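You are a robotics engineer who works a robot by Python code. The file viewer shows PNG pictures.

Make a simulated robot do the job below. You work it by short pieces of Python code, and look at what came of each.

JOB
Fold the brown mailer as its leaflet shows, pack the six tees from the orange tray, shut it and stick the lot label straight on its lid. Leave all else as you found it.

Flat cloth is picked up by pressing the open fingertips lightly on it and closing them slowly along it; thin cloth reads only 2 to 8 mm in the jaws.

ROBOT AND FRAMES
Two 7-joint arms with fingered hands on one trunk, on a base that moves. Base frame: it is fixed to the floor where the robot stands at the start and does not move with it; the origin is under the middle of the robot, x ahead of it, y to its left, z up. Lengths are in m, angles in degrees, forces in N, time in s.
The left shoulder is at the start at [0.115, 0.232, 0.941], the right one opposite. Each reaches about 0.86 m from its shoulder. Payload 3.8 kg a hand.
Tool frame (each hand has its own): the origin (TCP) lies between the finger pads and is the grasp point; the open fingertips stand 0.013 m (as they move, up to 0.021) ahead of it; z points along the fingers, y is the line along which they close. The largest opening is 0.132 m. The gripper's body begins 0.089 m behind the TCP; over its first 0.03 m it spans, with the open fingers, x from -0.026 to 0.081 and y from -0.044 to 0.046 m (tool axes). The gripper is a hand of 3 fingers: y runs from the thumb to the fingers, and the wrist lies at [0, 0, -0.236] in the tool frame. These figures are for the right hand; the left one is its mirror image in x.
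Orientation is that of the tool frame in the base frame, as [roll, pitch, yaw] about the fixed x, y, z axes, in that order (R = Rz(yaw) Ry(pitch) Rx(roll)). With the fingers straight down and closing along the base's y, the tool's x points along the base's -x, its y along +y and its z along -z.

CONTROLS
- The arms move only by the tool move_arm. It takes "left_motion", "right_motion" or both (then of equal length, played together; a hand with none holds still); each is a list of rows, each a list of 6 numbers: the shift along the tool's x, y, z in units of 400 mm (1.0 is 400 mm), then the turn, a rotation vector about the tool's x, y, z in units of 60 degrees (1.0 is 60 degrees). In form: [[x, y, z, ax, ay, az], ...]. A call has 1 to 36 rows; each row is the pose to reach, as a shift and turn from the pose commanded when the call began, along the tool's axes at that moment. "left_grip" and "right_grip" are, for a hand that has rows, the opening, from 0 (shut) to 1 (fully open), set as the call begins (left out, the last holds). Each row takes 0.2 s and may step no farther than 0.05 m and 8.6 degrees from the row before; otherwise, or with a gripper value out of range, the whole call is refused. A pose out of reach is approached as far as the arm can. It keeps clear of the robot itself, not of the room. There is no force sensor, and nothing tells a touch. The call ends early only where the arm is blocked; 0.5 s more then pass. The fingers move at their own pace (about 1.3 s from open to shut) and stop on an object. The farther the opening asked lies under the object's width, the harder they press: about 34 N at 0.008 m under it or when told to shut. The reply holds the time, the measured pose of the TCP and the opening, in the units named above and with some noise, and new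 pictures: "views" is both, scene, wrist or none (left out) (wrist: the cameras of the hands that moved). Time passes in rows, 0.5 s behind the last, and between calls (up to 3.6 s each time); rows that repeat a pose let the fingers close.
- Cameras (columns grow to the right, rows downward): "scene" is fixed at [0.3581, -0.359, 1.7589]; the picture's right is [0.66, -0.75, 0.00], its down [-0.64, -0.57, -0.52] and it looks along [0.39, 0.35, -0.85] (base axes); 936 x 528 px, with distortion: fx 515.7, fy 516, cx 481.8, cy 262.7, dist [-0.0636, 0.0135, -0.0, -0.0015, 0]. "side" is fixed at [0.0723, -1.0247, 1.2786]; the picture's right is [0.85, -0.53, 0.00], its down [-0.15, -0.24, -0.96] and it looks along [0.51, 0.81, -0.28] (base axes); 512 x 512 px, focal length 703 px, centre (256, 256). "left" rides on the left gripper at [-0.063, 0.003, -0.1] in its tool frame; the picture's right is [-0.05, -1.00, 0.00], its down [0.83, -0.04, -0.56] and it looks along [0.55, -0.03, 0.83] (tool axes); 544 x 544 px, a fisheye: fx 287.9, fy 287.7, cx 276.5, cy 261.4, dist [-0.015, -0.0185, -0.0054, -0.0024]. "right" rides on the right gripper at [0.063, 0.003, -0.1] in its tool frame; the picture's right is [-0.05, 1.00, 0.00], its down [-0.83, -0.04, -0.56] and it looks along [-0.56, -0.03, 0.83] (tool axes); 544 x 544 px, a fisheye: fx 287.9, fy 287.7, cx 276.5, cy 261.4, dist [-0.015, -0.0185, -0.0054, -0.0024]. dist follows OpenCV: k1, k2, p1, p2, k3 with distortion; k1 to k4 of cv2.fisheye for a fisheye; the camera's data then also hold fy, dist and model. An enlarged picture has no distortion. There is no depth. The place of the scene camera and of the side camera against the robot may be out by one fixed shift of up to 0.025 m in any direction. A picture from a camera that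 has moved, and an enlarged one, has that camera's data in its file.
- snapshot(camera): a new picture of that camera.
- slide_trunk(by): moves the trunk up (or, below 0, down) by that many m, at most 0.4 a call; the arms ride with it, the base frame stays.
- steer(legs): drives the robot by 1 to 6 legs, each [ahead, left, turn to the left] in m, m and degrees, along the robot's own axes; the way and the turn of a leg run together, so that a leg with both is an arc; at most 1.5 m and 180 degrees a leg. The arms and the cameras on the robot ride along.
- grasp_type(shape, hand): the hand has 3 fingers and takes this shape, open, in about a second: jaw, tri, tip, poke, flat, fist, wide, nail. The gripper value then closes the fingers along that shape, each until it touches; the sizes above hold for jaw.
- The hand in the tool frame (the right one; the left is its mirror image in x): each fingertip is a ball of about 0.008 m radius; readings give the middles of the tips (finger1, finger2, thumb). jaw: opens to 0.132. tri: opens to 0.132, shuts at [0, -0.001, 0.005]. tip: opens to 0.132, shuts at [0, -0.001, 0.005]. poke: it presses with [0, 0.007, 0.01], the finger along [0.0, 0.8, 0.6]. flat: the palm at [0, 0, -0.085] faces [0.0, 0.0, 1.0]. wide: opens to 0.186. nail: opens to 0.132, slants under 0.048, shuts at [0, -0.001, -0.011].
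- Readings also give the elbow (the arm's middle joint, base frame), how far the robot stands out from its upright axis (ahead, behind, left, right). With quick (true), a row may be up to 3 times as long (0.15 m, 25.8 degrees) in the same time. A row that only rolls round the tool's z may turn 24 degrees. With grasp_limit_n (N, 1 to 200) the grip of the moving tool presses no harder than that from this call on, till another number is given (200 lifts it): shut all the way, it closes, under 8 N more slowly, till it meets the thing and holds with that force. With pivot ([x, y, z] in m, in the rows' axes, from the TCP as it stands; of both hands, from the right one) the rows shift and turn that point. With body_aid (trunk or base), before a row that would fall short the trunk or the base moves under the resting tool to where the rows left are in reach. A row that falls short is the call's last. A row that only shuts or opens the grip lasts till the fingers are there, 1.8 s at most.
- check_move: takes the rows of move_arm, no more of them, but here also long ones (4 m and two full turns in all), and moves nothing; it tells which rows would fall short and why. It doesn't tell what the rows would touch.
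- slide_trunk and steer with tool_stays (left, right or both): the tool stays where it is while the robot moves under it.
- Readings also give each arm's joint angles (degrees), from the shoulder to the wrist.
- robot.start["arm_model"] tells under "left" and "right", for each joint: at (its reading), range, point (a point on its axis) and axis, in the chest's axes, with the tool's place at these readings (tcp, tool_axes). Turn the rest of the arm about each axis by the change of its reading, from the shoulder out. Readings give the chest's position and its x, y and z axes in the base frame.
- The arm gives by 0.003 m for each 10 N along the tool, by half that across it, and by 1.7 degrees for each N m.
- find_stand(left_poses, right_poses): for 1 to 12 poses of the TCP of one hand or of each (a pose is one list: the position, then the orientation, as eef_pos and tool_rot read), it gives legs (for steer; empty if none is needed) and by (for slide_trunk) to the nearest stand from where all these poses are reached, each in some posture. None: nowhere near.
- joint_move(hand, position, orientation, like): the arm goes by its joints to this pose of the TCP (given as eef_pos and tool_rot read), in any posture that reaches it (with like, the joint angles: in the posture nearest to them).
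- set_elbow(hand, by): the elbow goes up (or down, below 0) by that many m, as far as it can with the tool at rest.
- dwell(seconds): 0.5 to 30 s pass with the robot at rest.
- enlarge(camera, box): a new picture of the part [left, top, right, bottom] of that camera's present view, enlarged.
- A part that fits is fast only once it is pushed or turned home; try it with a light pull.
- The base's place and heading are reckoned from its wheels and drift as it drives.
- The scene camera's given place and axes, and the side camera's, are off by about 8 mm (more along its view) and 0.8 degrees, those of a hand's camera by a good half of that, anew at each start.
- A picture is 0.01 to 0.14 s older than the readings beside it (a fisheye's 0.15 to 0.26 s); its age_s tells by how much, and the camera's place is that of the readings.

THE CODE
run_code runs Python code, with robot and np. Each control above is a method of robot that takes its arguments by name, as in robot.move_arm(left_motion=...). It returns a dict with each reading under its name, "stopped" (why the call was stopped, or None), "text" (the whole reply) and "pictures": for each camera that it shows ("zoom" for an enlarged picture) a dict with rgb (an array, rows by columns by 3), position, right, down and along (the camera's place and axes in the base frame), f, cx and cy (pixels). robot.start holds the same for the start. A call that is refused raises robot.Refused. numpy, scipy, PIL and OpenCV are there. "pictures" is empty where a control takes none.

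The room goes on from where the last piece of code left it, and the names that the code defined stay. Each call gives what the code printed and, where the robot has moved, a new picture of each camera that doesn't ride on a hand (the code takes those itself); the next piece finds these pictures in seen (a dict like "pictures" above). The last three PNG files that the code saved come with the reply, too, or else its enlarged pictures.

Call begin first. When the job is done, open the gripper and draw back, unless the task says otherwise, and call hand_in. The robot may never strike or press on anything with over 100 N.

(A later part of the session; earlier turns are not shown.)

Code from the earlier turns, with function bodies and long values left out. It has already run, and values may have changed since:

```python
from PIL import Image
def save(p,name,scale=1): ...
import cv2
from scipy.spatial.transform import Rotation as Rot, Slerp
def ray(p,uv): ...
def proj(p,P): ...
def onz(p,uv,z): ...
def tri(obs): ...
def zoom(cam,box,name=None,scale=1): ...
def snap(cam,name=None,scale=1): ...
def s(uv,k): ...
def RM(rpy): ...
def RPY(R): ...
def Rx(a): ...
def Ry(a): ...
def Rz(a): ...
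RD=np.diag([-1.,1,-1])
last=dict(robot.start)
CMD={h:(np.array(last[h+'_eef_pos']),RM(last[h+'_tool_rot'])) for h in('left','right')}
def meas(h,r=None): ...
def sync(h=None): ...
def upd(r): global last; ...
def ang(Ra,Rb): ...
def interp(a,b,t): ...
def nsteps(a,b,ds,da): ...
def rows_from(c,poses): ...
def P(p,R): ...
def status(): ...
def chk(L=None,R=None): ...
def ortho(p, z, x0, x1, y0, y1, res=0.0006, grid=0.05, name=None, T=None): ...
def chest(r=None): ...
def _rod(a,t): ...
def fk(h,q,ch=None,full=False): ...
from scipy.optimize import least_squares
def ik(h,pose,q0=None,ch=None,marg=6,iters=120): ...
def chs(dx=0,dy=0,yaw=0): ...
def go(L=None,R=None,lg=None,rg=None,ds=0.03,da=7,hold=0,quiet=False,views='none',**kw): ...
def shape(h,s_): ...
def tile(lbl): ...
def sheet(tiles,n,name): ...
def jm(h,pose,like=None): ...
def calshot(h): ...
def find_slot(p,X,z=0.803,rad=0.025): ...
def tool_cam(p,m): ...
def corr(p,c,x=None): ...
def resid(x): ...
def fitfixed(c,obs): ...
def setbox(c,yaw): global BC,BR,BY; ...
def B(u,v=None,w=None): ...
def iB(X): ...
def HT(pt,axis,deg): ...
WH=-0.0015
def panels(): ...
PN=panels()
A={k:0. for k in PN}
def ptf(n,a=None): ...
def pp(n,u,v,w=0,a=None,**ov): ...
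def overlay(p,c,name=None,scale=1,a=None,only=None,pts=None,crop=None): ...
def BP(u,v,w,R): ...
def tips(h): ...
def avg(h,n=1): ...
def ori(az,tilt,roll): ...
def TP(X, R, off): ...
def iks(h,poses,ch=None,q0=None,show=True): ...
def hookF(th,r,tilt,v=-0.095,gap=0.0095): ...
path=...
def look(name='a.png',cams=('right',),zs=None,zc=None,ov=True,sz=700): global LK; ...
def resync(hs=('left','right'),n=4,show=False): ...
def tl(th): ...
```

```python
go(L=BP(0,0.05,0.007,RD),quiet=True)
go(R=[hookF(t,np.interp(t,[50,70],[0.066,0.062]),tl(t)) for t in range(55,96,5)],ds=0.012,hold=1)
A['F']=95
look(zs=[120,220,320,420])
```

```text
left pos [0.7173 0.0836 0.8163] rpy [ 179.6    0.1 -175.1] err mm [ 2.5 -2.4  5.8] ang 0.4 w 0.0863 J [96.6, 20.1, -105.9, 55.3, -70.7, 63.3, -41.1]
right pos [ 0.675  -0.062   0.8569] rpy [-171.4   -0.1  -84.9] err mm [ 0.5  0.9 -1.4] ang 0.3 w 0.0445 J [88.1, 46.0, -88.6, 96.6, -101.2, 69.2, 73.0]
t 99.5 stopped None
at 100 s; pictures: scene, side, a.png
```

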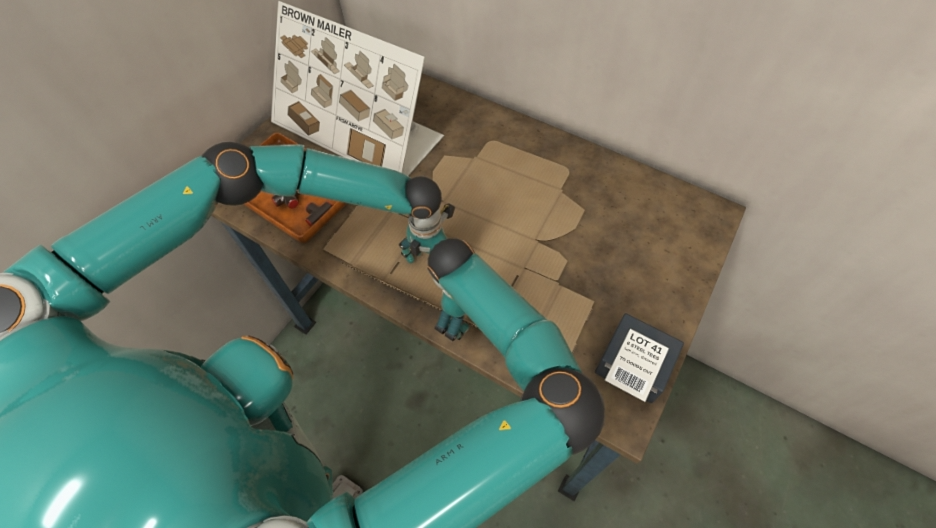

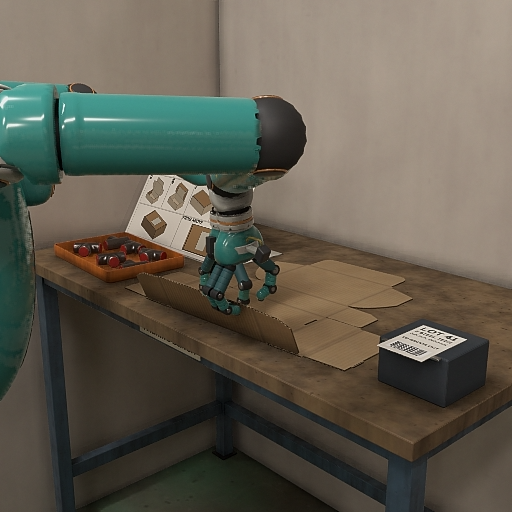

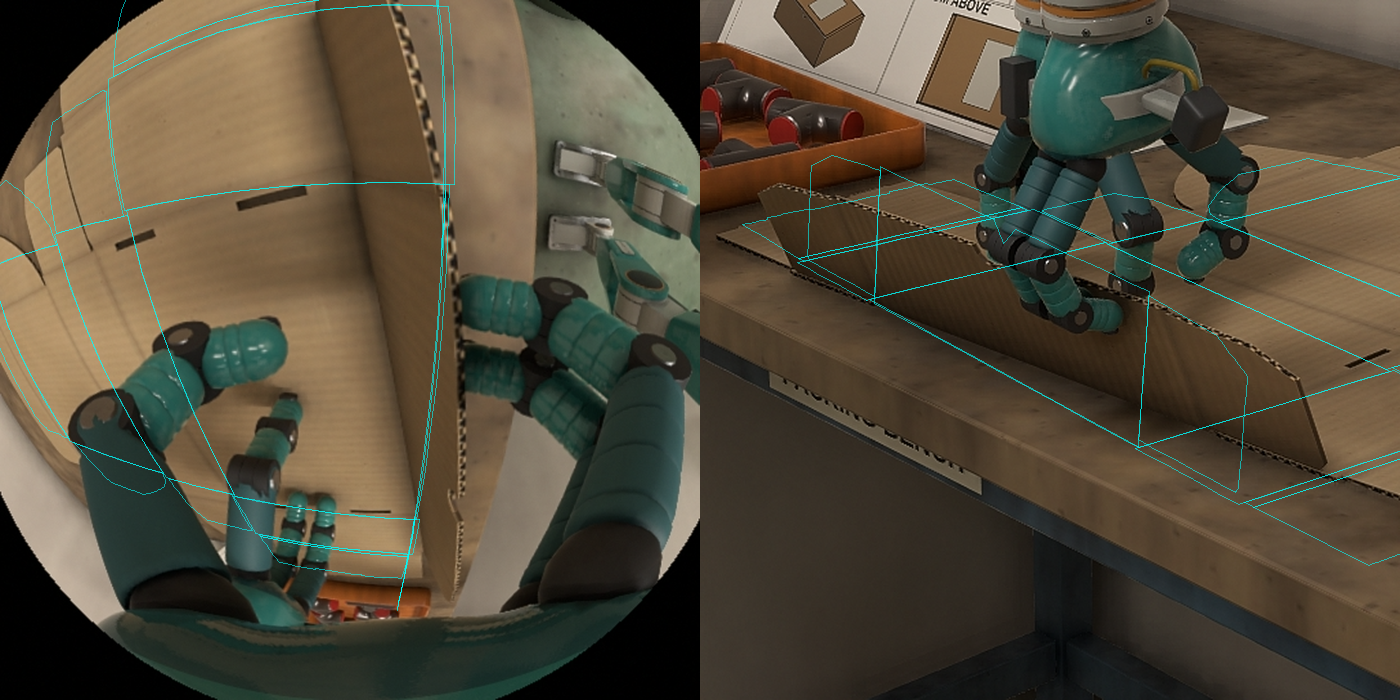

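```python
c=CMD['right']
go(R=[P(c[0]+BR@np.array([-0.02,0,0.0]),c[1]),P(c[0]+BR@np.array([-0.045,0,0.0]),c[1])],ds=0.01,hold=1)
look(zs=[120,220,320,420],zc=[310,130,620,410],ov=False,sz=528)
```

```text
left pos [0.7172 0.0836 0.8164] rpy [ 179.4    0.3 -175.1] err mm [ 2.4 -2.4  5.9] ang 0.7 w 0.0866 J [96.8, 20.2, -106.0, 55.5, -70.8, 63.3, -40.9]
right pos [ 0.6288 -0.066   0.8573] rpy [-171.3   -0.1  -85.2] err mm [-0.8  0.7 -1. ] ang 0.2 w 0.0442 J [88.5, 48.8, -90.1, 107.5, -104.3, 69.6, 81.9]
t 101.1 stopped None
at 101 s; pictures: scene, side, a.png
```

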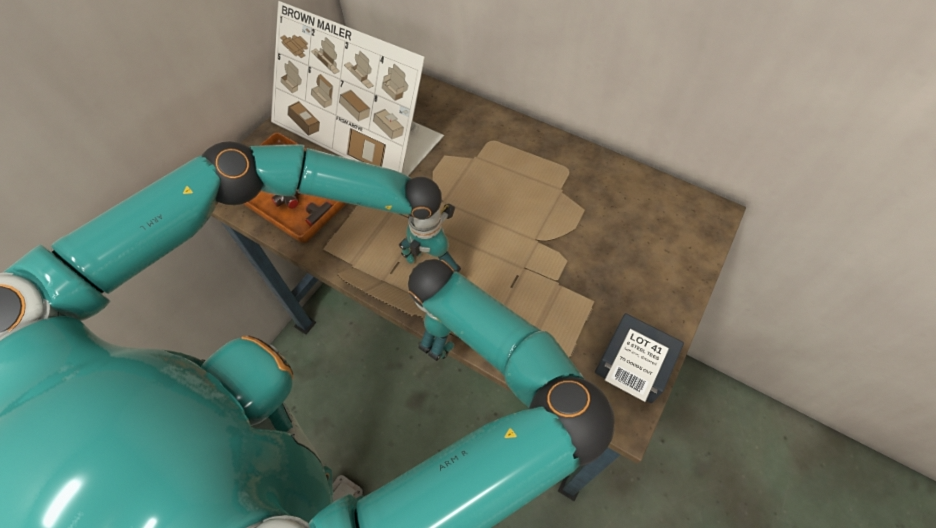

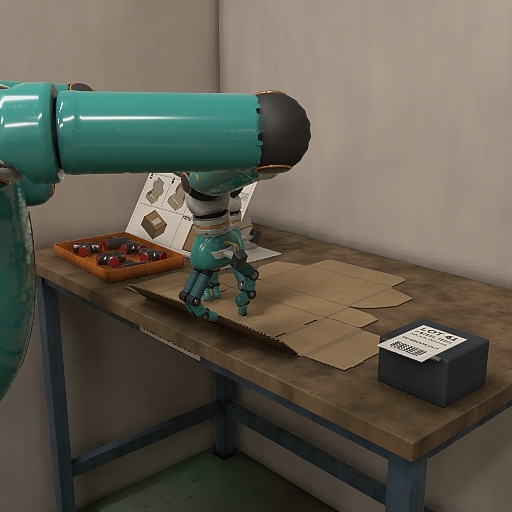

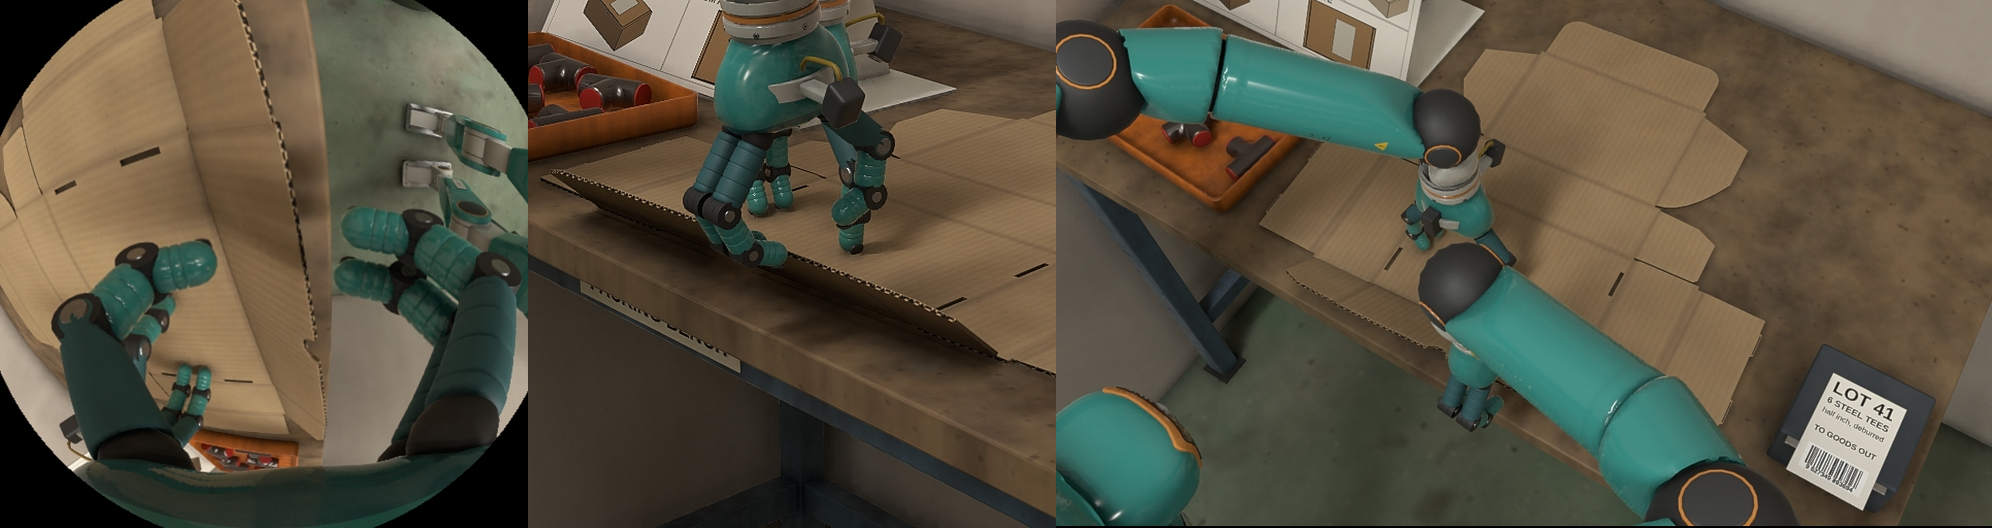

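```python
def look(name='a.png',cams=('right',),zs=None,zc=None,ov=True,sz=600,only=None):
    global LK,LKL; LK={}; LKL=[]
    for c in cams: LK[c]=snap(c)
    if zs is not None: LK['side']=zoom('side',zs)
    if zc is not None: LK['scene']=zoom('scene',zc)
    return redraw(name,ov,sz,only)
def redraw(name='a.png',ov=True,sz=600,only=None,pts=None):
    global LKL; LKL=[]; T=[]; x=0
    for c,p in LK.items():
        k=sz/p['rgb'].shape[0]; t=overlay(p,c,scale=k,only=only if ov else [],pts=pts)
        if c=='scene':
            x0=int(t.width*0.12); t=t.crop((x0,0,t.width-x0,t.height))
        else: x0=0
        T.append(t); LKL.append((c,p,x-x0,k,x,x+t.width)); x+=t.width
    S=Image.new('RGB',(x,max(t.height for t in T))); x=0
    for t in T: S.paste(t,(x,0)); x+=t.width
    S.save(name)
def pick(u,v):
    for c,p,ox,k,a,b in LKL:
        if a<=u<b: return corr(p,c),s((u-ox,v),k)
def fit(obs,angs=(),pose=True,verbose=True):
    """obs: (pick, panel, u, v[, w]) or (pick,panel,(u0,v0),(u1,v1)) for a point on a line"""
    global A
    def un(x):
        a=dict(A)
        for i,n in enumerate(angs): a[n]=x[3+i]
        return a
    x0=np.r_[BC[0],BC[1],BY,[A[n] for n in angs]]
    def rs(x):
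        a=un(x); Rb=Rz(x[2]); c=np.array([x[0],x[1],BC[2]]); r=[]
        for ob in obs:
            (q,uv),n=ob[:2]; o,d=ray(q,uv)
            if isinstance(ob[2],tuple):
                X0=Rb@pp(n,*ob[2],a=a)+c; X1=Rb@pp(n,*ob[3],a=a)+c
                nn=np.cross(d,X1-X0); nn/=np.linalg.norm(nn); r+=[1000*nn@(X0-o),0]
            else:
                v=Rb@pp(n,*ob[2:],a=a)+c-o; e1=np.cross(d,q['down']); e1/=np.linalg.norm(e1); e2=np.cross(d,e1); r+=[1000*v@e1,1000*v@e2]
        k=0.01 if pose else 100
        return np.r_[r,k*(x[:2]-x0[:2])*1000,k*(x[2]-x0[2])*2,0.002*(x[3:]-x0[3:])]
    so=least_squares(rs,x0,x_scale=np.r_[.001,.001,.3,np.ones(len(angs))]); x=so.x
    A=un(x); setbox([x[0],x[1],BC[2]],x[2])
    if verbose: print('box',BC,'yaw %.1f'%BY,{n:round(A[n],1) for n in angs},'res',np.round(so.fun[:2*len(obs)],1))
sc=corr(LK['scene'],'scene'); rc=corr(LK['right'],'right')
A['F']=40
fit([((sc,(337,260)),'base',-.0435,.1217),((sc,(560,284)),'base',.0435,-.1217),((sc,(645,115)),'lid',.32,-.117),((sc,(707,320)),'IR',.076,-.289),((sc,(203,225)),'IL',-.076,.289),
 ((corr(LK['side'],'side'),s((955-528,323),528/512)),'eFR',-.142,-.202,-.0015),((corr(LK['side'],'side'),s((700-528,220),528/512)),'F',(-.16,-.1,-.0015),(-.16,.1,-.0015))][:6],angs=['F'])
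redraw()
```

```text
box [0.7377 0.0429 0.8035] yaw 14.0 {'F': np.float64(40.8)} res [ 0.7  0.3  0.9  0.1 -3.2  2.2 -1.1 -0.2  2.1 -1.3  0.6  0.3]
at 101 s; pictures: none, as the robot has not moved
```

View /workdir/runs/start0/a.png

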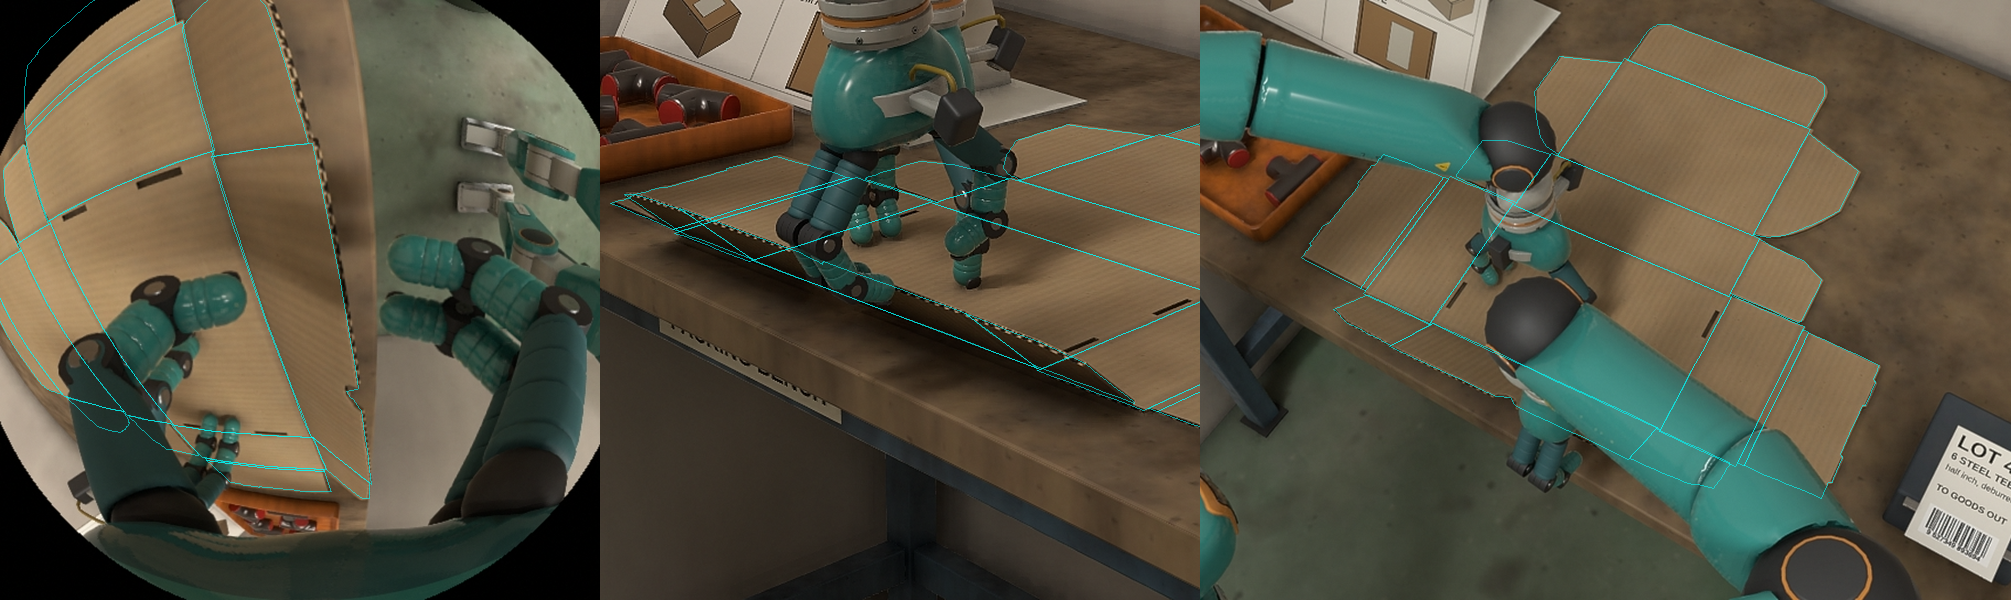

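```python
# finger chains (y,z): mid joint, distal joint, tip ; F fingers, T thumb
SH={'jaw':{1.0:([(.065,-.047),(.074,-.015),(.074,.005)],[(-.060,-.047),(-.068,-.015),(-.075,.004)]),
           0.4:([(.058,-.041),(.048,-.009),(.031,.005)],[(-.057,-.044),(-.041,-.014),(-.034,.004)]),
           0.0:([(.039,-.036),(.021,-.007),(.0,.0025)],[(-.036,-.037),(-.011,-.014),(.002,.0)])},
    'nail':{1.0:([(.065,-.047),(.074,-.015),(.074,.005)],[(-.060,-.047),(-.068,-.015),(-.075,.004)]),
           0.35:([(.068,-.048),(.054,-.017),(.031,-.011)],[(-.062,-.048),(-.051,-.016),(-.032,-.011)]),
           0.0:([(.051,-.038),(.028,-.013),(.003,-.012)],[(-.05,-.042),(-.027,-.016),(-.005,-.013)])},
    'flat':{1.0:([(.034,-.036),(.023,-.003),(.012,.014)],[(-.006,-.046),(.011,-.014),(.0215,.002)]),0.0:([(.034,-.036),(.023,-.003),(.012,.014)],[(-.006,-.046),(.011,-.014),(.0215,.002)])}}
def hand_spheres(h,shp,g):
    ks=sorted(SH[shp]); arr=np.array([SH[shp][k] for k in ks])
    ch=np.array([[[np.interp(g,ks,arr[:,i,j,c]) for c in range(2)] for j in range(3)] for i in range(2)])
    S=[];N=[]
    for nm,x,i,b in(('f+',.012,0,(.035,-.087)),('f-',-.012,0,(.035,-.087)),('th',0,1,(-.03,-.087))):
        pts=np.vstack([b,ch[i]]); rr=[.011,.012,.0105,.008] if i==0 else [.0125,.013,.0105,.008]
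        for k in range(3):
            for t in np.linspace(0,1,5)[:-1]:
                p=pts[k]*(1-t)+pts[k+1]*t; S.append([x,p[0],p[1],(rr[k]*(1-t)+rr[k+1]*t)-(0.001 if 0.1<t<0.9 else 0)]); N.append(nm+str(k))
        S.append([x,pts[3][0],pts[3][1],.008]); N.append(nm+'tip')
    m=1 if h=='right' else -1
    for y in(-.019,0,.019):
        for z in(-.108,-.125): S.append([0,y,z,.028]); N.append('body')
    for z in(-.15,-.175,-.2): S.append([0,0,z,.036]); N.append('wrist')
    S.append([0,0,-.236,.047]); N.append('wrist')
    S.append([m*.066,0,-.112,.019]); N.append('cam'); S.append([m*.045,0,-.115,.01]); N.append('cam')
    for y in(-.012,.012):
        for z in (-.11,-.125): S.append([-m*.03,y,z,.014]); N.append('blk')
    return np.array(S),N
def world_spheres(h,pose,shp,g,q=None):
    S,N=hand_spheres(h,shp,g); W=np.c_[S[:,:3]@pose[1].T+pose[0],S[:,3]]
    if q is not None:
        pts=fk(h,q,full=True)[2]; wr=pose[0]-0.236*pose[1][:,2]
        ex=[np.r_[wr+(pts[3]-wr)*t,0.045+0.012*t] for t in np.linspace(0.15,1,7)]
        W=np.vstack([W,ex]); N=N+['fore']*7
    return W,N
def poly_dist(n,Xb,a=None):
    T=np.linalg.inv(ptf(n,a)); L=Xb@T[:3,:3].T+T[:3,3]; poly=np.array(PN[n][3],np.float32)*1000
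    d2=np.array([max(0,-cv2.pointPolygonTest(poly,(float(x*1000),float(y*1000)),True)) for x,y in L[:,:2]])/1000
    return np.hypot(d2,np.maximum(np.abs(L[:,2]-WH)-0.0015,0))
def clear(h,pose,shp,g,a=None,other=None,q=None,thr=0.008,skip=()):
    W,N=world_spheres(h,pose,shp,g,q); Xb=iB(W[:,:3]); out=[]
    for n in PN:
        if n in skip: continue
        d=poly_dist(n,Xb,a)-W[:,3]; i=d.argmin()
        if d[i]<thr: out.append('%s/%s %.0f'%(n,N[i],d[i]*1000))
    d=W[:,2]-W[:,3]-0.8005; i=d.argmin()
    if d[i]<thr: out.append('table/%s %.0f'%(N[i],d[i]*1000))
    if other is not None:
        W2,N2=other; D=np.linalg.norm(W[:,None,:3]-W2[None,:,:3],axis=2)-W[:,3,None]-W2[None,:,3]; i,j=np.unravel_index(D.argmin(),D.shape)
        out.append('OTHER %s/%s %.0f'%(N[i],N2[j],D[i,j]*1000))
    return out
def plan(h,items,shp,g,other=None,skip=(),q0=None,thr=0.008):
    q=q0
    for ps,ov in items:
        q,e,an,mg=ik(h,ps,q0=q); a=dict(A); a.update(ov)
        print(ov,np.round(q).astype(int),('FAIL e%.3f a%.0f'%(e,an) if e>0.002 or an>1 else ''),'m%d'%mg,clear(h,ps,shp,g,a,other,q,thr,skip))
    return q
def other_of(h,pose,shp,g):
    return world_spheres(h,pose,shp,g,ik(h,pose)[0])
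def arcF(th,r,v,gap=0.0095):
    t=np.radians(th); return np.array([-0.081,v,WH])+r*np.array([-np.cos(t),0,np.sin(t)])-gap*np.array([np.sin(t),0,np.cos(t)])
HL=BP(0.005,0.045,0.006,RD)
oth=other_of('left',HL,'jaw',0.9); print(ik('left',HL))
def pushF(th,gap=0.0095): return TP(arcF(th,0.063,-0.03,gap),ori(15,np.interp(th,[40,90,125],[38,50,50]),180),[0.012,0,0.0025])
plan('right',[(pushF(t),{'F':t}) for t in (40,60,80,100,115,125)],'jaw',0,oth)
```

```text
(array([ 88.5976,  18.4053, -89.4705,  47.6196, -85.1007,  71.6359, -35.5289]), np.float64(2.7900268275218378e-11), np.float64(1.1891103046890522e-08), np.float64(40.40529206047789))
{'F': 40} [ 110   23 -135  125 -163   70   53] FAIL e0.004 a11 m0 ['F/f+1 -6', 'table/f-tip 8', 'OTHER f+tip/th1 122']
{'F': 60} [  55   49  -73  126 -163   69  -17] FAIL e0.001 a4 m0 ['F/f+2 -5', 'OTHER f+tip/th1 106']
{'F': 80} [  62   49  -75  123 -158   69  -16]  m5 ['F/f+2 -3', 'OTHER f+tip/th1 87']
{'F': 100} [  68   49  -78  119 -151   66  -16]  m12 ['F/f+2 -1', 'OTHER f+tip/th1 65']
{'F': 115} [  70   48  -80  115 -150   63  -16]  m13 ['F/f+tip 0', 'OTHER f+tip/th1 49']
{'F': 125} [  71   47  -80  113 -149   61  -17]  m14 ['F/f+tip 0', 'OTHER f+tip/th1 39']
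at 101 s; pictures: none, as the robot has not moved
```

```python
for az,tilt in((15,52),(30,45),(30,52),(45,45)):
    print(az,tilt)
    def pushF(th,gap=0.0095): return TP(arcF(th,0.063,-0.03,gap),ori(az,tilt,180),[0.012,0,0.0025])
    plan('right',[(pushF(t,g),{'F':t}) for t,g in ((40,.02),(60,.012),(100,.0095),(125,.0095))],'jaw',0,oth)
```

```text
15 52
{'F': 40} [  62   49  -82  126 -159   70  -11]  m3 ['F/f+1 -2', 'table/f-tip 4', 'OTHER cam/blk 128']
{'F': 60} [  66   49  -80  125 -154   70  -13]  m9 ['F/f+2 -4', 'OTHER f+tip/th1 108']
{'F': 100} [  71   49  -80  118 -147   65  -16]  m15 ['F/f+2 -1', 'OTHER f+tip/th1 65']
{'F': 125} [  73   47  -82  112 -145   61  -17]  m17 ['F/f+tip 0', 'OTHER f+tip/th1 39']
30 45
{'F': 40} [  24   38  -40  125 -157   64  -66]  m5 ['F/f+1 -8', 'table/f-tip 2', 'OTHER f+2/th1 125']
{'F': 60} [  33   43  -45  124 -153   63  -59]  m9 ['F/f+1 -8', 'OTHER f+2/th1 105']
{'F': 100} [  45   47  -52  118 -148   58  -54]  m15 ['F/f+2 -6', 'OTHER f+tip/th1 65']
{'F': 125} [  49   46  -55  111 -145   54  -54]  m17 ['F/f+2 -2', 'OTHER f+tip/th1 39']
30 52
{'F': 40} [  43   49  -59  124 -150   64  -47]  m12 ['F/f+1 -11', 'table/f-tip 4', 'OTHER f+2/th1 124']
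{'F': 60} [  51   51  -62  123 -146   62  -44]  m17 ['F/f+1 -10', 'OTHER f+2/th1 104']
{'F': 100} [  60   51  -66  116 -139   58  -45]  m24 ['F/f+2 -7', 'OTHER f+2/th1 65']
{'F': 125} [  63   50  -69  110 -137   54  -46]  m26 ['F/f+2 -3', 'OTHER f+tip/th1 39']
45 45
{'F': 40} [  31   48  -45  120 -137   51  -80]  m22 ['F/f+1 -10', 'table/f-tip 2', 'OTHER f+2/th1 120']
{'F': 60} [  37   50  -46  119 -134   51  -78]  m23 ['F/f+2 -10', 'OTHER f+2/th1 99']
{'F': 100} [  48   52  -54  112 -128   46  -76]  m30 ['F/f+2 -10', 'OTHER f+2/th1 60']
{'F': 125} [  54   51  -60  106 -124   41  -77]  m37 ['F/f+2 -7', 'OTHER f+2/th1 36']
at 101 s; pictures: none, as the robot has not moved
```

```python
def up(h,dz): return P(CMD[h][0]+np.array([0,0,dz]),CMD[h][1])
def off(h,d): return P(CMD[h][0]+BR@np.array(d,float),CMD[h][1])
def pushF(th,gap=0.0095,r=0.063): return TP(arcF(th,r,-0.03,gap),ori(15,52,180),[0.012,0,0.0025])
go(L=up('left',0.03),R=up('right',0.06),quiet=True)
resync(n=1)
shape('right','jaw')
go(L=BP(0.005,0.045,0.03,RD),lg=0.9,R=TP([-0.2,-0.06,0.09],Ry(-20)@Rz(90)@RD,[0,0,0]),rg=0,quiet=True)
go(L=BP(0.005,0.045,0.005,RD),ds=0.01,quiet=True)
pre=pushF(40,0.021,0.105)
go(R=[P(pre[0]+[0,0,0.03],pre[1]),pre],da=8)
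print(iB(tips('left')))
look(zs=[120,220,320,420])
```

```text
resync left [-0.2 -1.6  2. ] 0.18
resync right [ 1.5  1.8 -1.7] 0.12
right jaw 0.1311 [[0.0117, 0.0726, 0.0056], [-0.0126, 0.073, 0.0062], [0.0005, -0.0739, 0.0037]]
left pos [0.7309 0.0855 0.815 ] rpy [ 179.8    0.2 -166.2] err mm [-0.8 -2.2  6.5] ang 0.4 w 0.1195 J [95.3, 17.6, -105.2, 48.1, -69.2, 64.8, -36.9]
right pos [ 0.5653 -0.0367  0.849 ] rpy [-179.6  -38.1   28.7] err mm [-0.4 -2.7  1. ] ang 0.3 w 0.0001 J [99.8, 43.7, -121.4, 134.4, -162.6, 63.6, 29.4]
t 109.2 stopped None
[[ 0.0158  0.1113  0.0066]
 [-0.008   0.1114  0.0065]
 [ 0.0037 -0.0262  0.0076]]
at 109 s; pictures: scene, side, a.png
```

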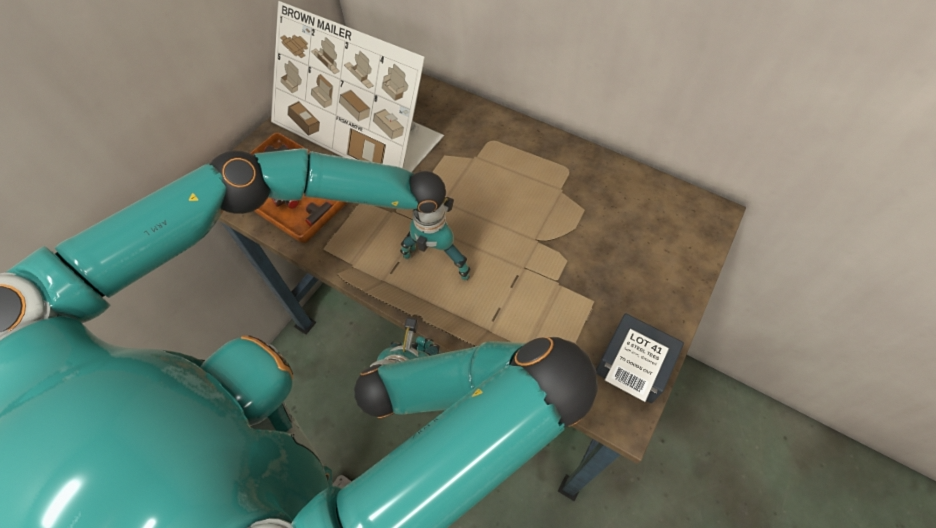

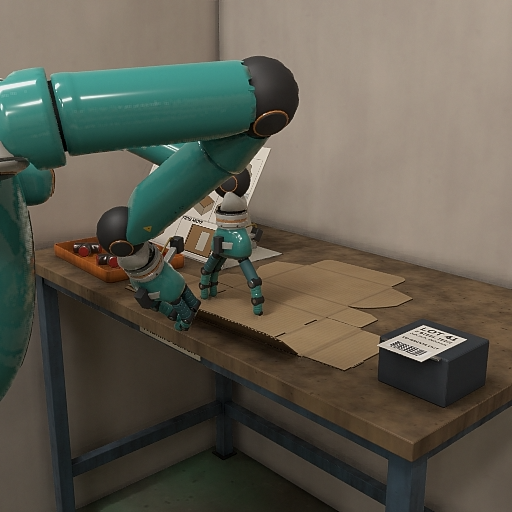

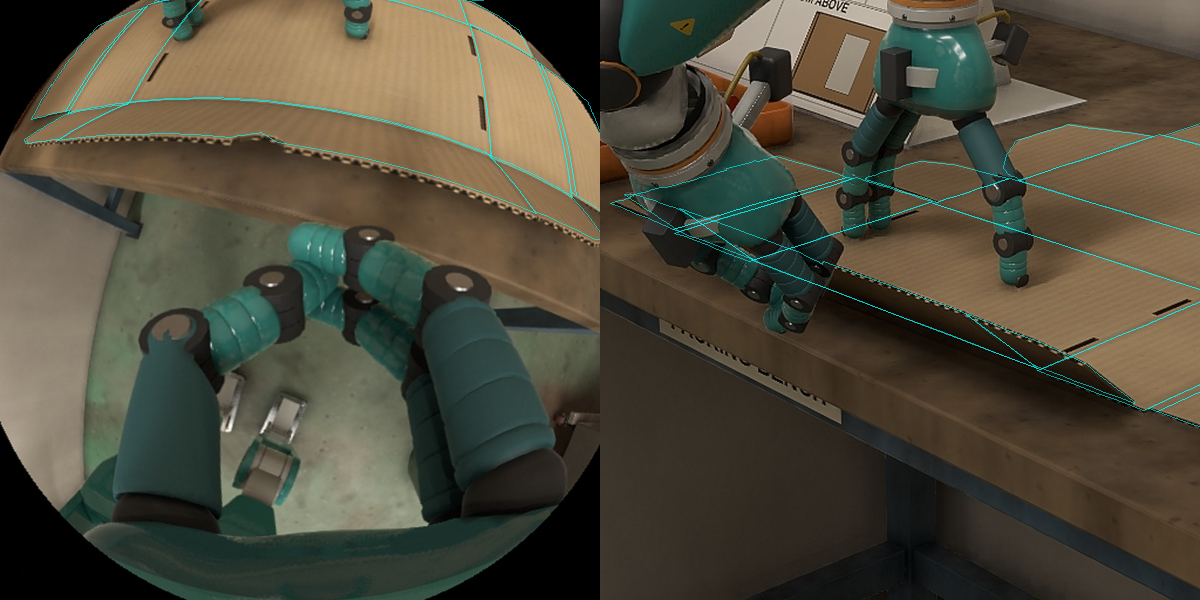

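```python
go(R=[pushF(42,0.019)]+[pushF(t,np.interp(t,[42,70,100],[0.019,0.012,0.0095])) for t in range(46,116,4)]+[pushF(115)],ds=0.012,hold=2)
A['F']=115
look('a.png',zs=[120,220,320,420])
go(R=[pushF(t) for t in (105,95,85)]+[pushF(85,0.03)],ds=0.012,hold=2)
A['F']=90
look('b.png',zs=[120,220,320,420])
```

```text
left pos [0.7311 0.0855 0.8151] rpy [ 179.6    0.2 -166.1] err mm [-0.6 -2.2  6.6] ang 0.5 w 0.1181 J [95.3, 17.4, -105.2, 47.7, -69.2, 65.0, -37.0]
right pos [ 0.6735 -0.0086  0.8592] rpy [-179.7  -38.2   28.7] err mm [-0.8 -1.8  1.5] ang 0.3 w 0.0001 J [102.9, 43.5, -117.9, 114.5, -149.8, 45.2, 16.1]
t 114.5 stopped None
left pos [0.7311 0.0855 0.8153] rpy [ 179.6    0.1 -166.1] err mm [-0.6 -2.2  6.8] ang 0.4 w 0.1187 J [95.4, 17.4, -105.1, 47.7, -69.2, 65.2, -37.0]
right pos [ 0.6224 -0.0225  0.8567] rpy [-179.7  -38.2   28.6] err mm [-0.1 -2.7 -0. ] ang 0.4 w 0.0001 J [101.1, 45.4, -117.7, 124.8, -155.4, 53.9, 21.1]
t 118.1 stopped None
at 118 s; pictures: scene, side, a.png, b.png
```

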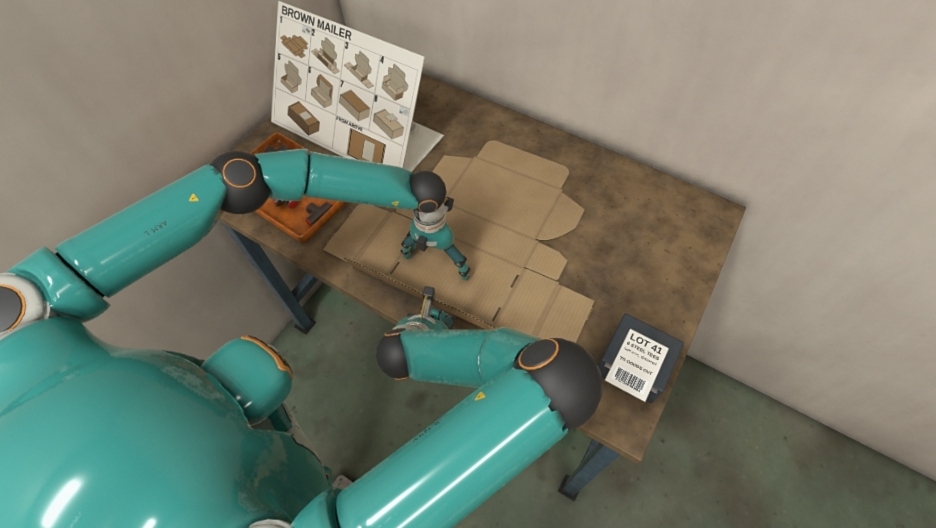

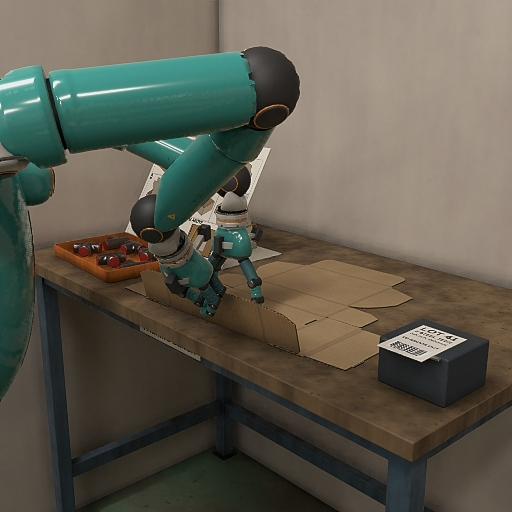

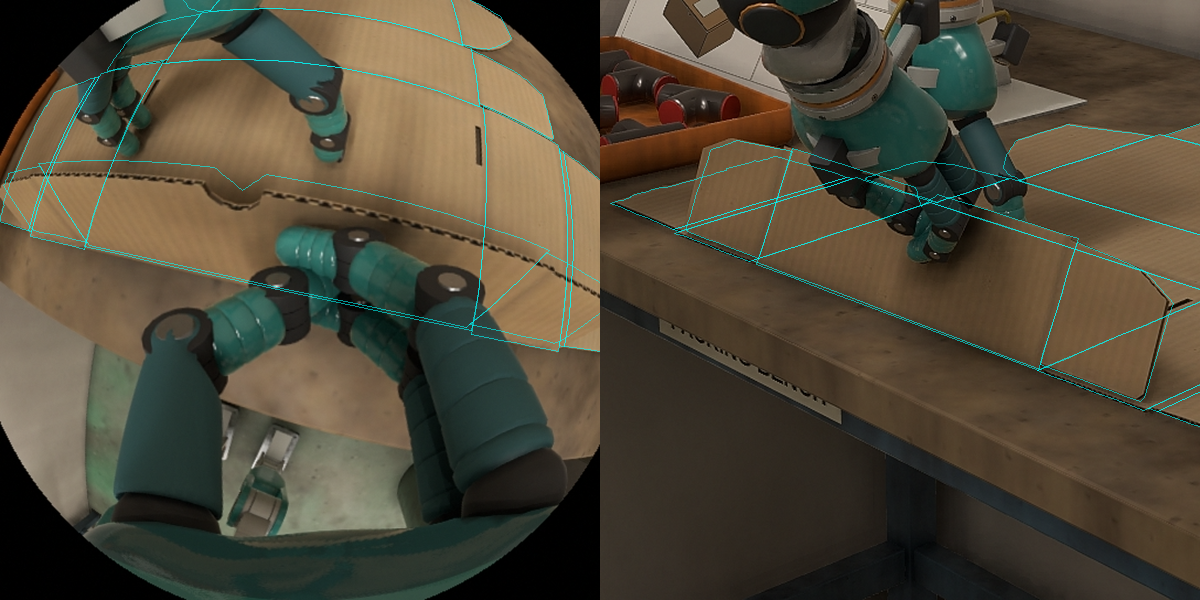

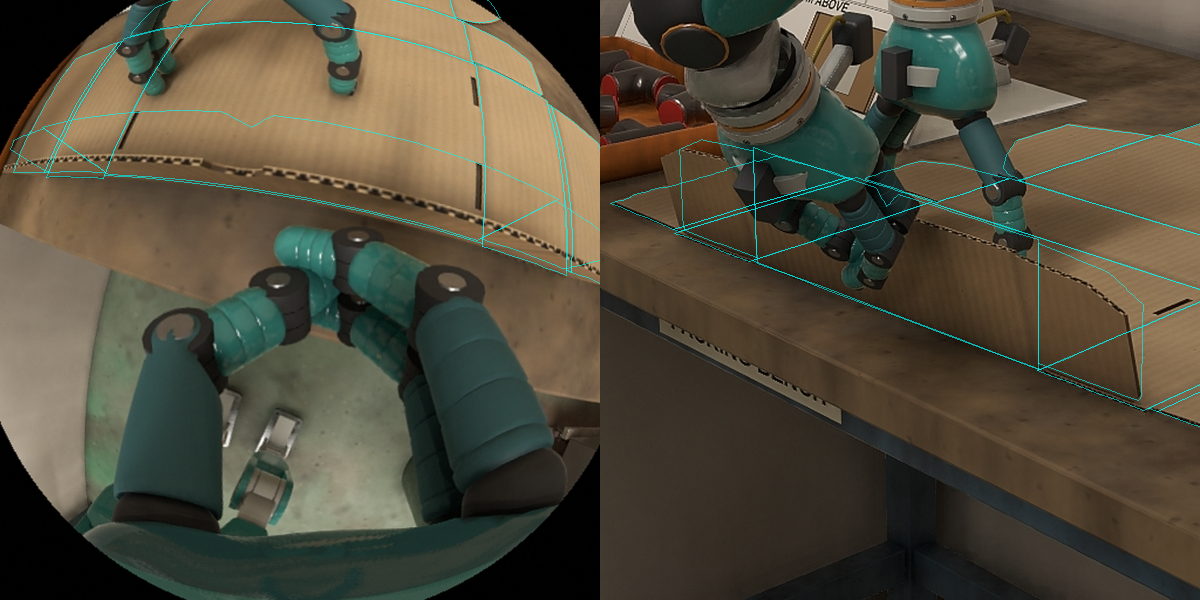

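```python
fit([(pick(1128,315),'eFR',-.142,-.202,-.0015),(pick(1025,251),'F',(-.16,-.1,-.0015),(-.16,.1,-.0015))],angs=['F'],pose=False)
fit([(pick(150,158),'F',(-.16,-.1,-.0015),(-.16,.1,-.0015)),(pick(400,194),'F',(-.16,-.1,-.0015),(-.16,.1,-.0015))],angs=['F'],pose=False)
print(iB(tips('right')))
```

```text
box [0.7377 0.0429 0.8035] yaw 14.0 {'F': np.float64(79.1)} res [ 0.3  0.9 -0.3  0. ]
box [0.7377 0.0429 0.8035] yaw 14.0 {'F': np.float64(76.3)} res [ 0.3  0.  -0.3  0. ]
[[-0.1198 -0.0266  0.061 ]
 [-0.1374 -0.0335  0.0452]
 [-0.1277 -0.0381  0.0542]]
at 118 s; pictures: none, as the robot has not moved
```

```python
go(L=[BP(0.005,0.045,0.02,RD),BP(0.025,0.045,0.02,RD),BP(0.025,0.045,0.005,RD)],ds=0.012,quiet=True)
go(R=[pushF(t) for t in range(85,130,4)],ds=0.012,hold=3)
A['F']=129
look('a.png',zs=[120,220,320,420])
LKa=list(LKL)
go(R=[pushF(t) for t in (115,105,95,85)]+[pushF(85,0.025)],ds=0.012,hold=2)
A['F']=90
look('b.png',zs=[120,220,320,420])
```

```text
left pos [0.751  0.0918 0.8152] rpy [ 179.7    0.1 -166.1] err mm [-0.1 -0.8  6.7] ang 0.3 w 0.119 J [93.5, 13.0, -103.5, 35.6, -68.0, 68.4, -44.3]
right pos [ 0.6868 -0.0052  0.8531] rpy [-179.6  -38.4   28.7] err mm [-1.3 -1.8  1.6] ang 0.5 w 0.0001 J [102.5, 42.3, -118.0, 111.0, -149.0, 43.2, 15.1]
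t 125.5 stopped None
left pos [0.7524 0.0907 0.816 ] rpy [ 179.7    0.1 -166.1] err mm [ 1.3 -1.9  7.5] ang 0.3 w 0.1178 J [93.4, 12.7, -103.5, 35.2, -68.0, 68.6, -44.4]
right pos [ 0.6258 -0.0191  0.8573] rpy [-179.7  -37.9   28.9] err mm [-1.5 -0.5  0.1] ang 0.3 w 0.0001 J [102.0, 44.8, -118.2, 123.8, -154.4, 52.9, 21.1]
t 127.8 stopped None
at 128 s; pictures: scene, side, a.png, b.png
```

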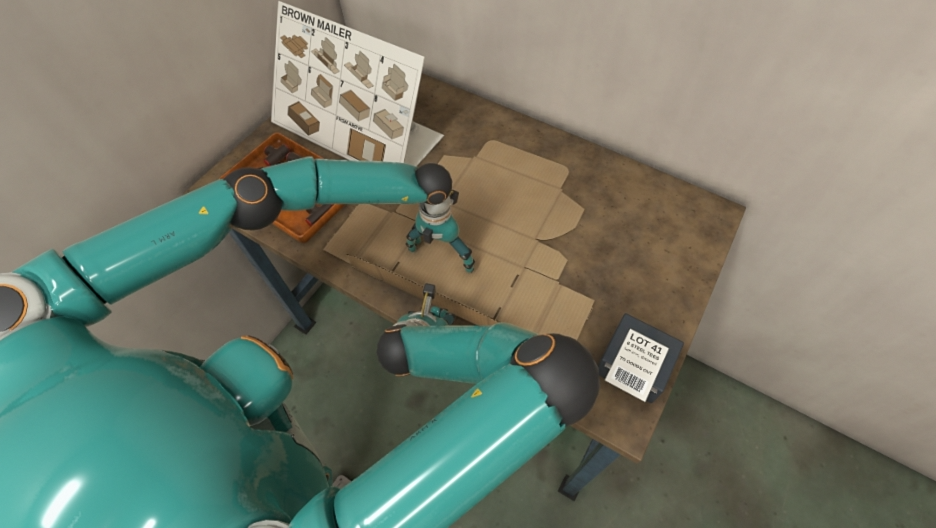

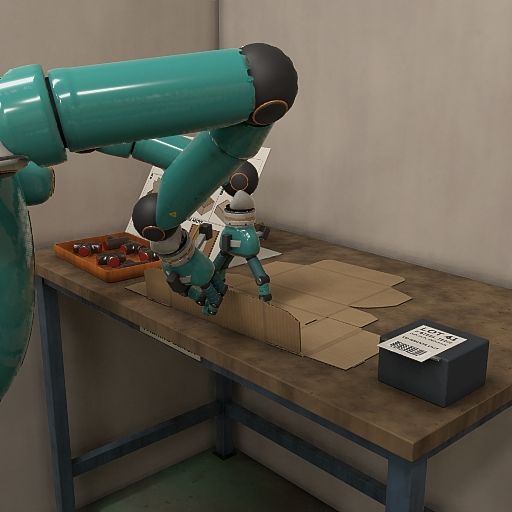

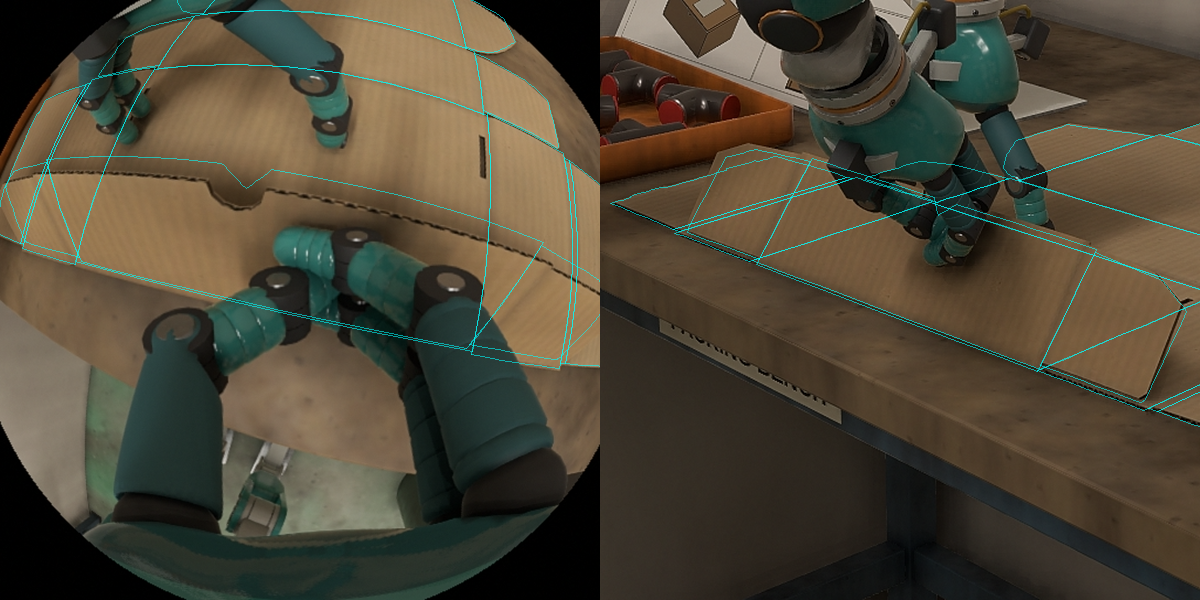

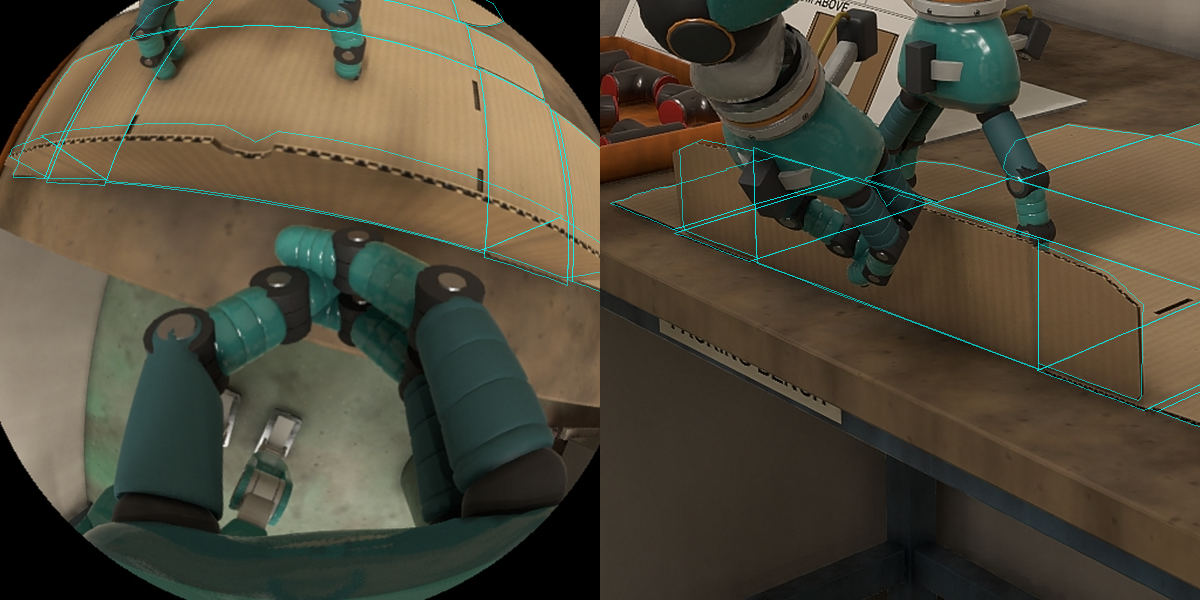

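```python
go(R=[pushF(t) for t in range(90,135,4)],ds=0.012,hold=3,quiet=True)
go(R=[pushF(t) for t in (120,105,95,85)]+[pushF(85,0.025)],ds=0.012,hold=2)
look('a.png',zs=[120,220,320,420])
```

```text
left pos [0.7521 0.0901 0.8158] rpy [ 179.6    0.  -166.1] err mm [ 1.  -2.5  7.3] ang 0.4 w 0.1182 J [93.4, 12.9, -103.5, 35.4, -68.0, 68.5, -44.4]
right pos [ 0.6257 -0.0188  0.8574] rpy [-179.7  -37.9   28.9] err mm [-1.6 -0.2  0.2] ang 0.3 w 0.0001 J [101.9, 44.7, -118.2, 123.8, -154.5, 53.0, 21.1]
t 136.0 stopped None
at 136 s; pictures: scene, side, a.png
```

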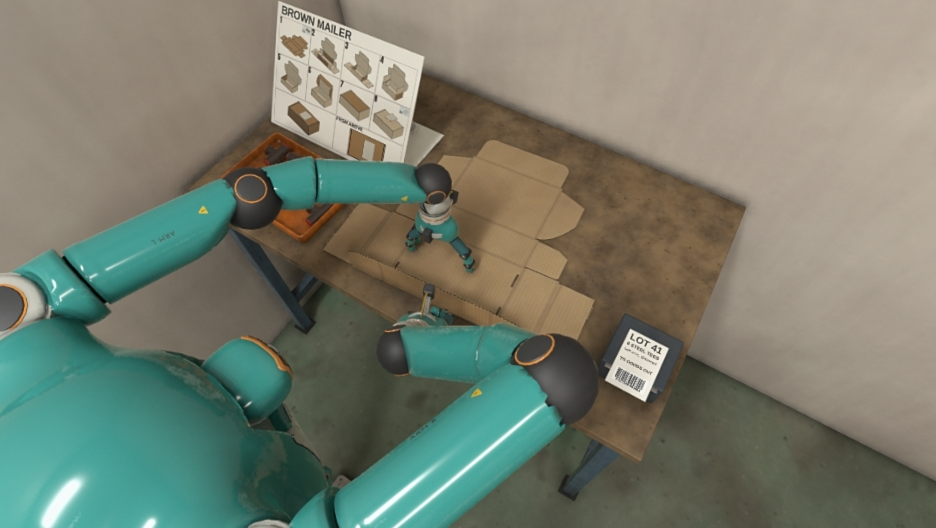

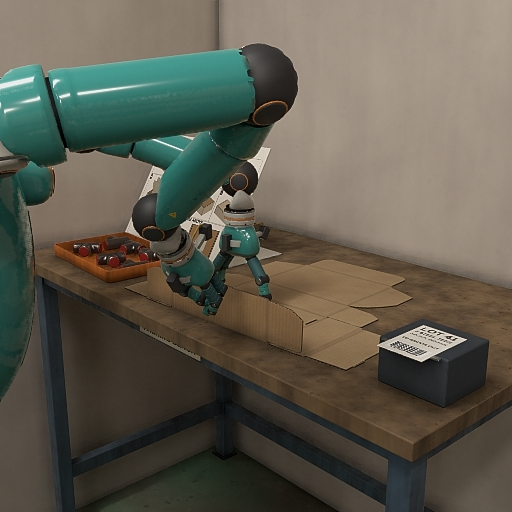

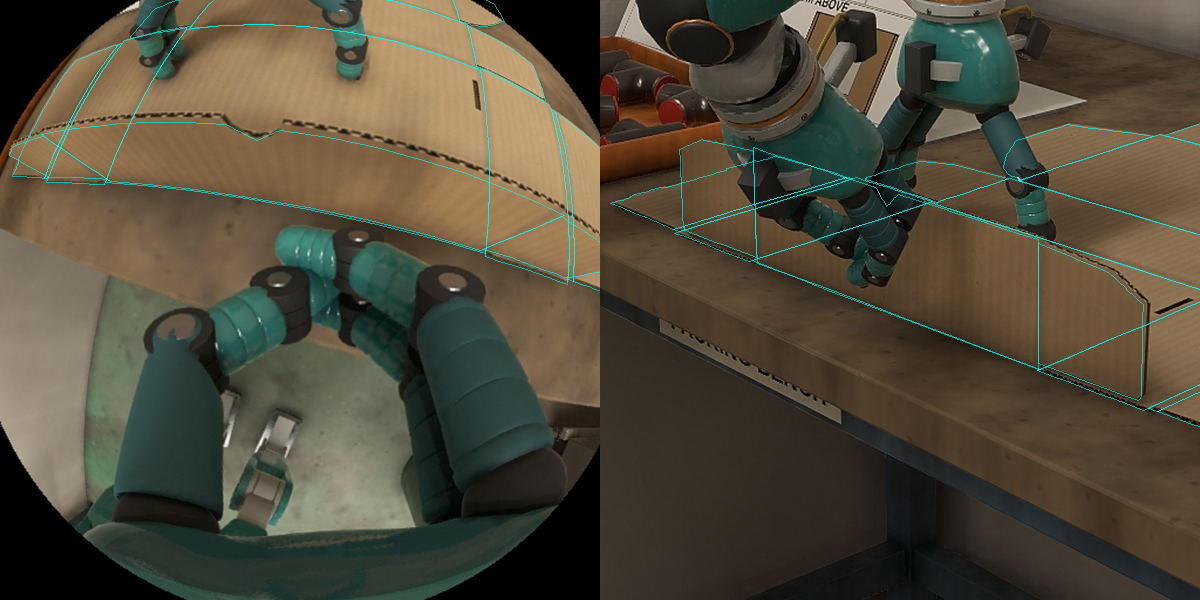

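```python
A['F']=92
go(L=up('left',0.03),R=off('right',[-0.02,0,0.03]),quiet=True)
go(L=BP(-0.03,0.12,0.16,RD),R=up('right',0.07),quiet=True)
shape('right','nail')
go(R=P([0.55,-0.3,0.97],Rz(90)@RD),rg=0.35,ds=0.04,da=8,quiet=True)
go(R=P([0.55,-0.3,0.97],Rz(57)@RD),ds=0.04,da=8)
resync(n=1)
sp=corr(snap('side'),'side'); c=proj(sp,meas('right')[0]+np.array([0,0,0.018]))[0]; print(c)
pz=zoom('side',[int(c[0]-43),int(c[1]-43),int(c[0]+43),int(c[1]+43)])
overlay(pz,'side','a.png',scale=2.4,only=[],pts=tips('right'),crop=(0,350,1228,900))
print(last['right_fingertips'],np.linalg.norm(meas('right')[0]-sp['position'])/pz['f']/2.4*1000)
```

```text
right nail 0.1247 [[0.0124, 0.0659, 0.0081], [-0.0122, 0.0658, 0.0084], [0.0007, -0.0691, 0.0054]]
left pos [0.6817 0.1537 0.9636] rpy [-180.    -0.1 -166.2] err mm [2.1 1.7 0.1] ang 0.2 w 0.1189 J [110.7, 42.8, -104.2, 81.4, -66.8, 69.7, -28.8]
right pos [ 0.5471 -0.3006  0.9712] rpy [ 179.9    0.1 -123.3] err mm [-2.9 -0.6  1.2] ang 0.3 w 0.0437 J [118.7, 95.6, -118.9, 127.7, -79.8, 68.2, 87.0]
t 147.7 stopped None
resync left [2.2 1.7 0.1] 0.24
resync right [-2.7 -0.6  1.2] 0.25
[259.4392 286.645 ]
[[0.0118, 0.0301, -0.0117], [-0.0124, 0.0302, -0.0113], [0.0002, -0.0317, -0.0121]] 0.0920271385146375
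at 148 s; pictures: scene, side, a.png
```

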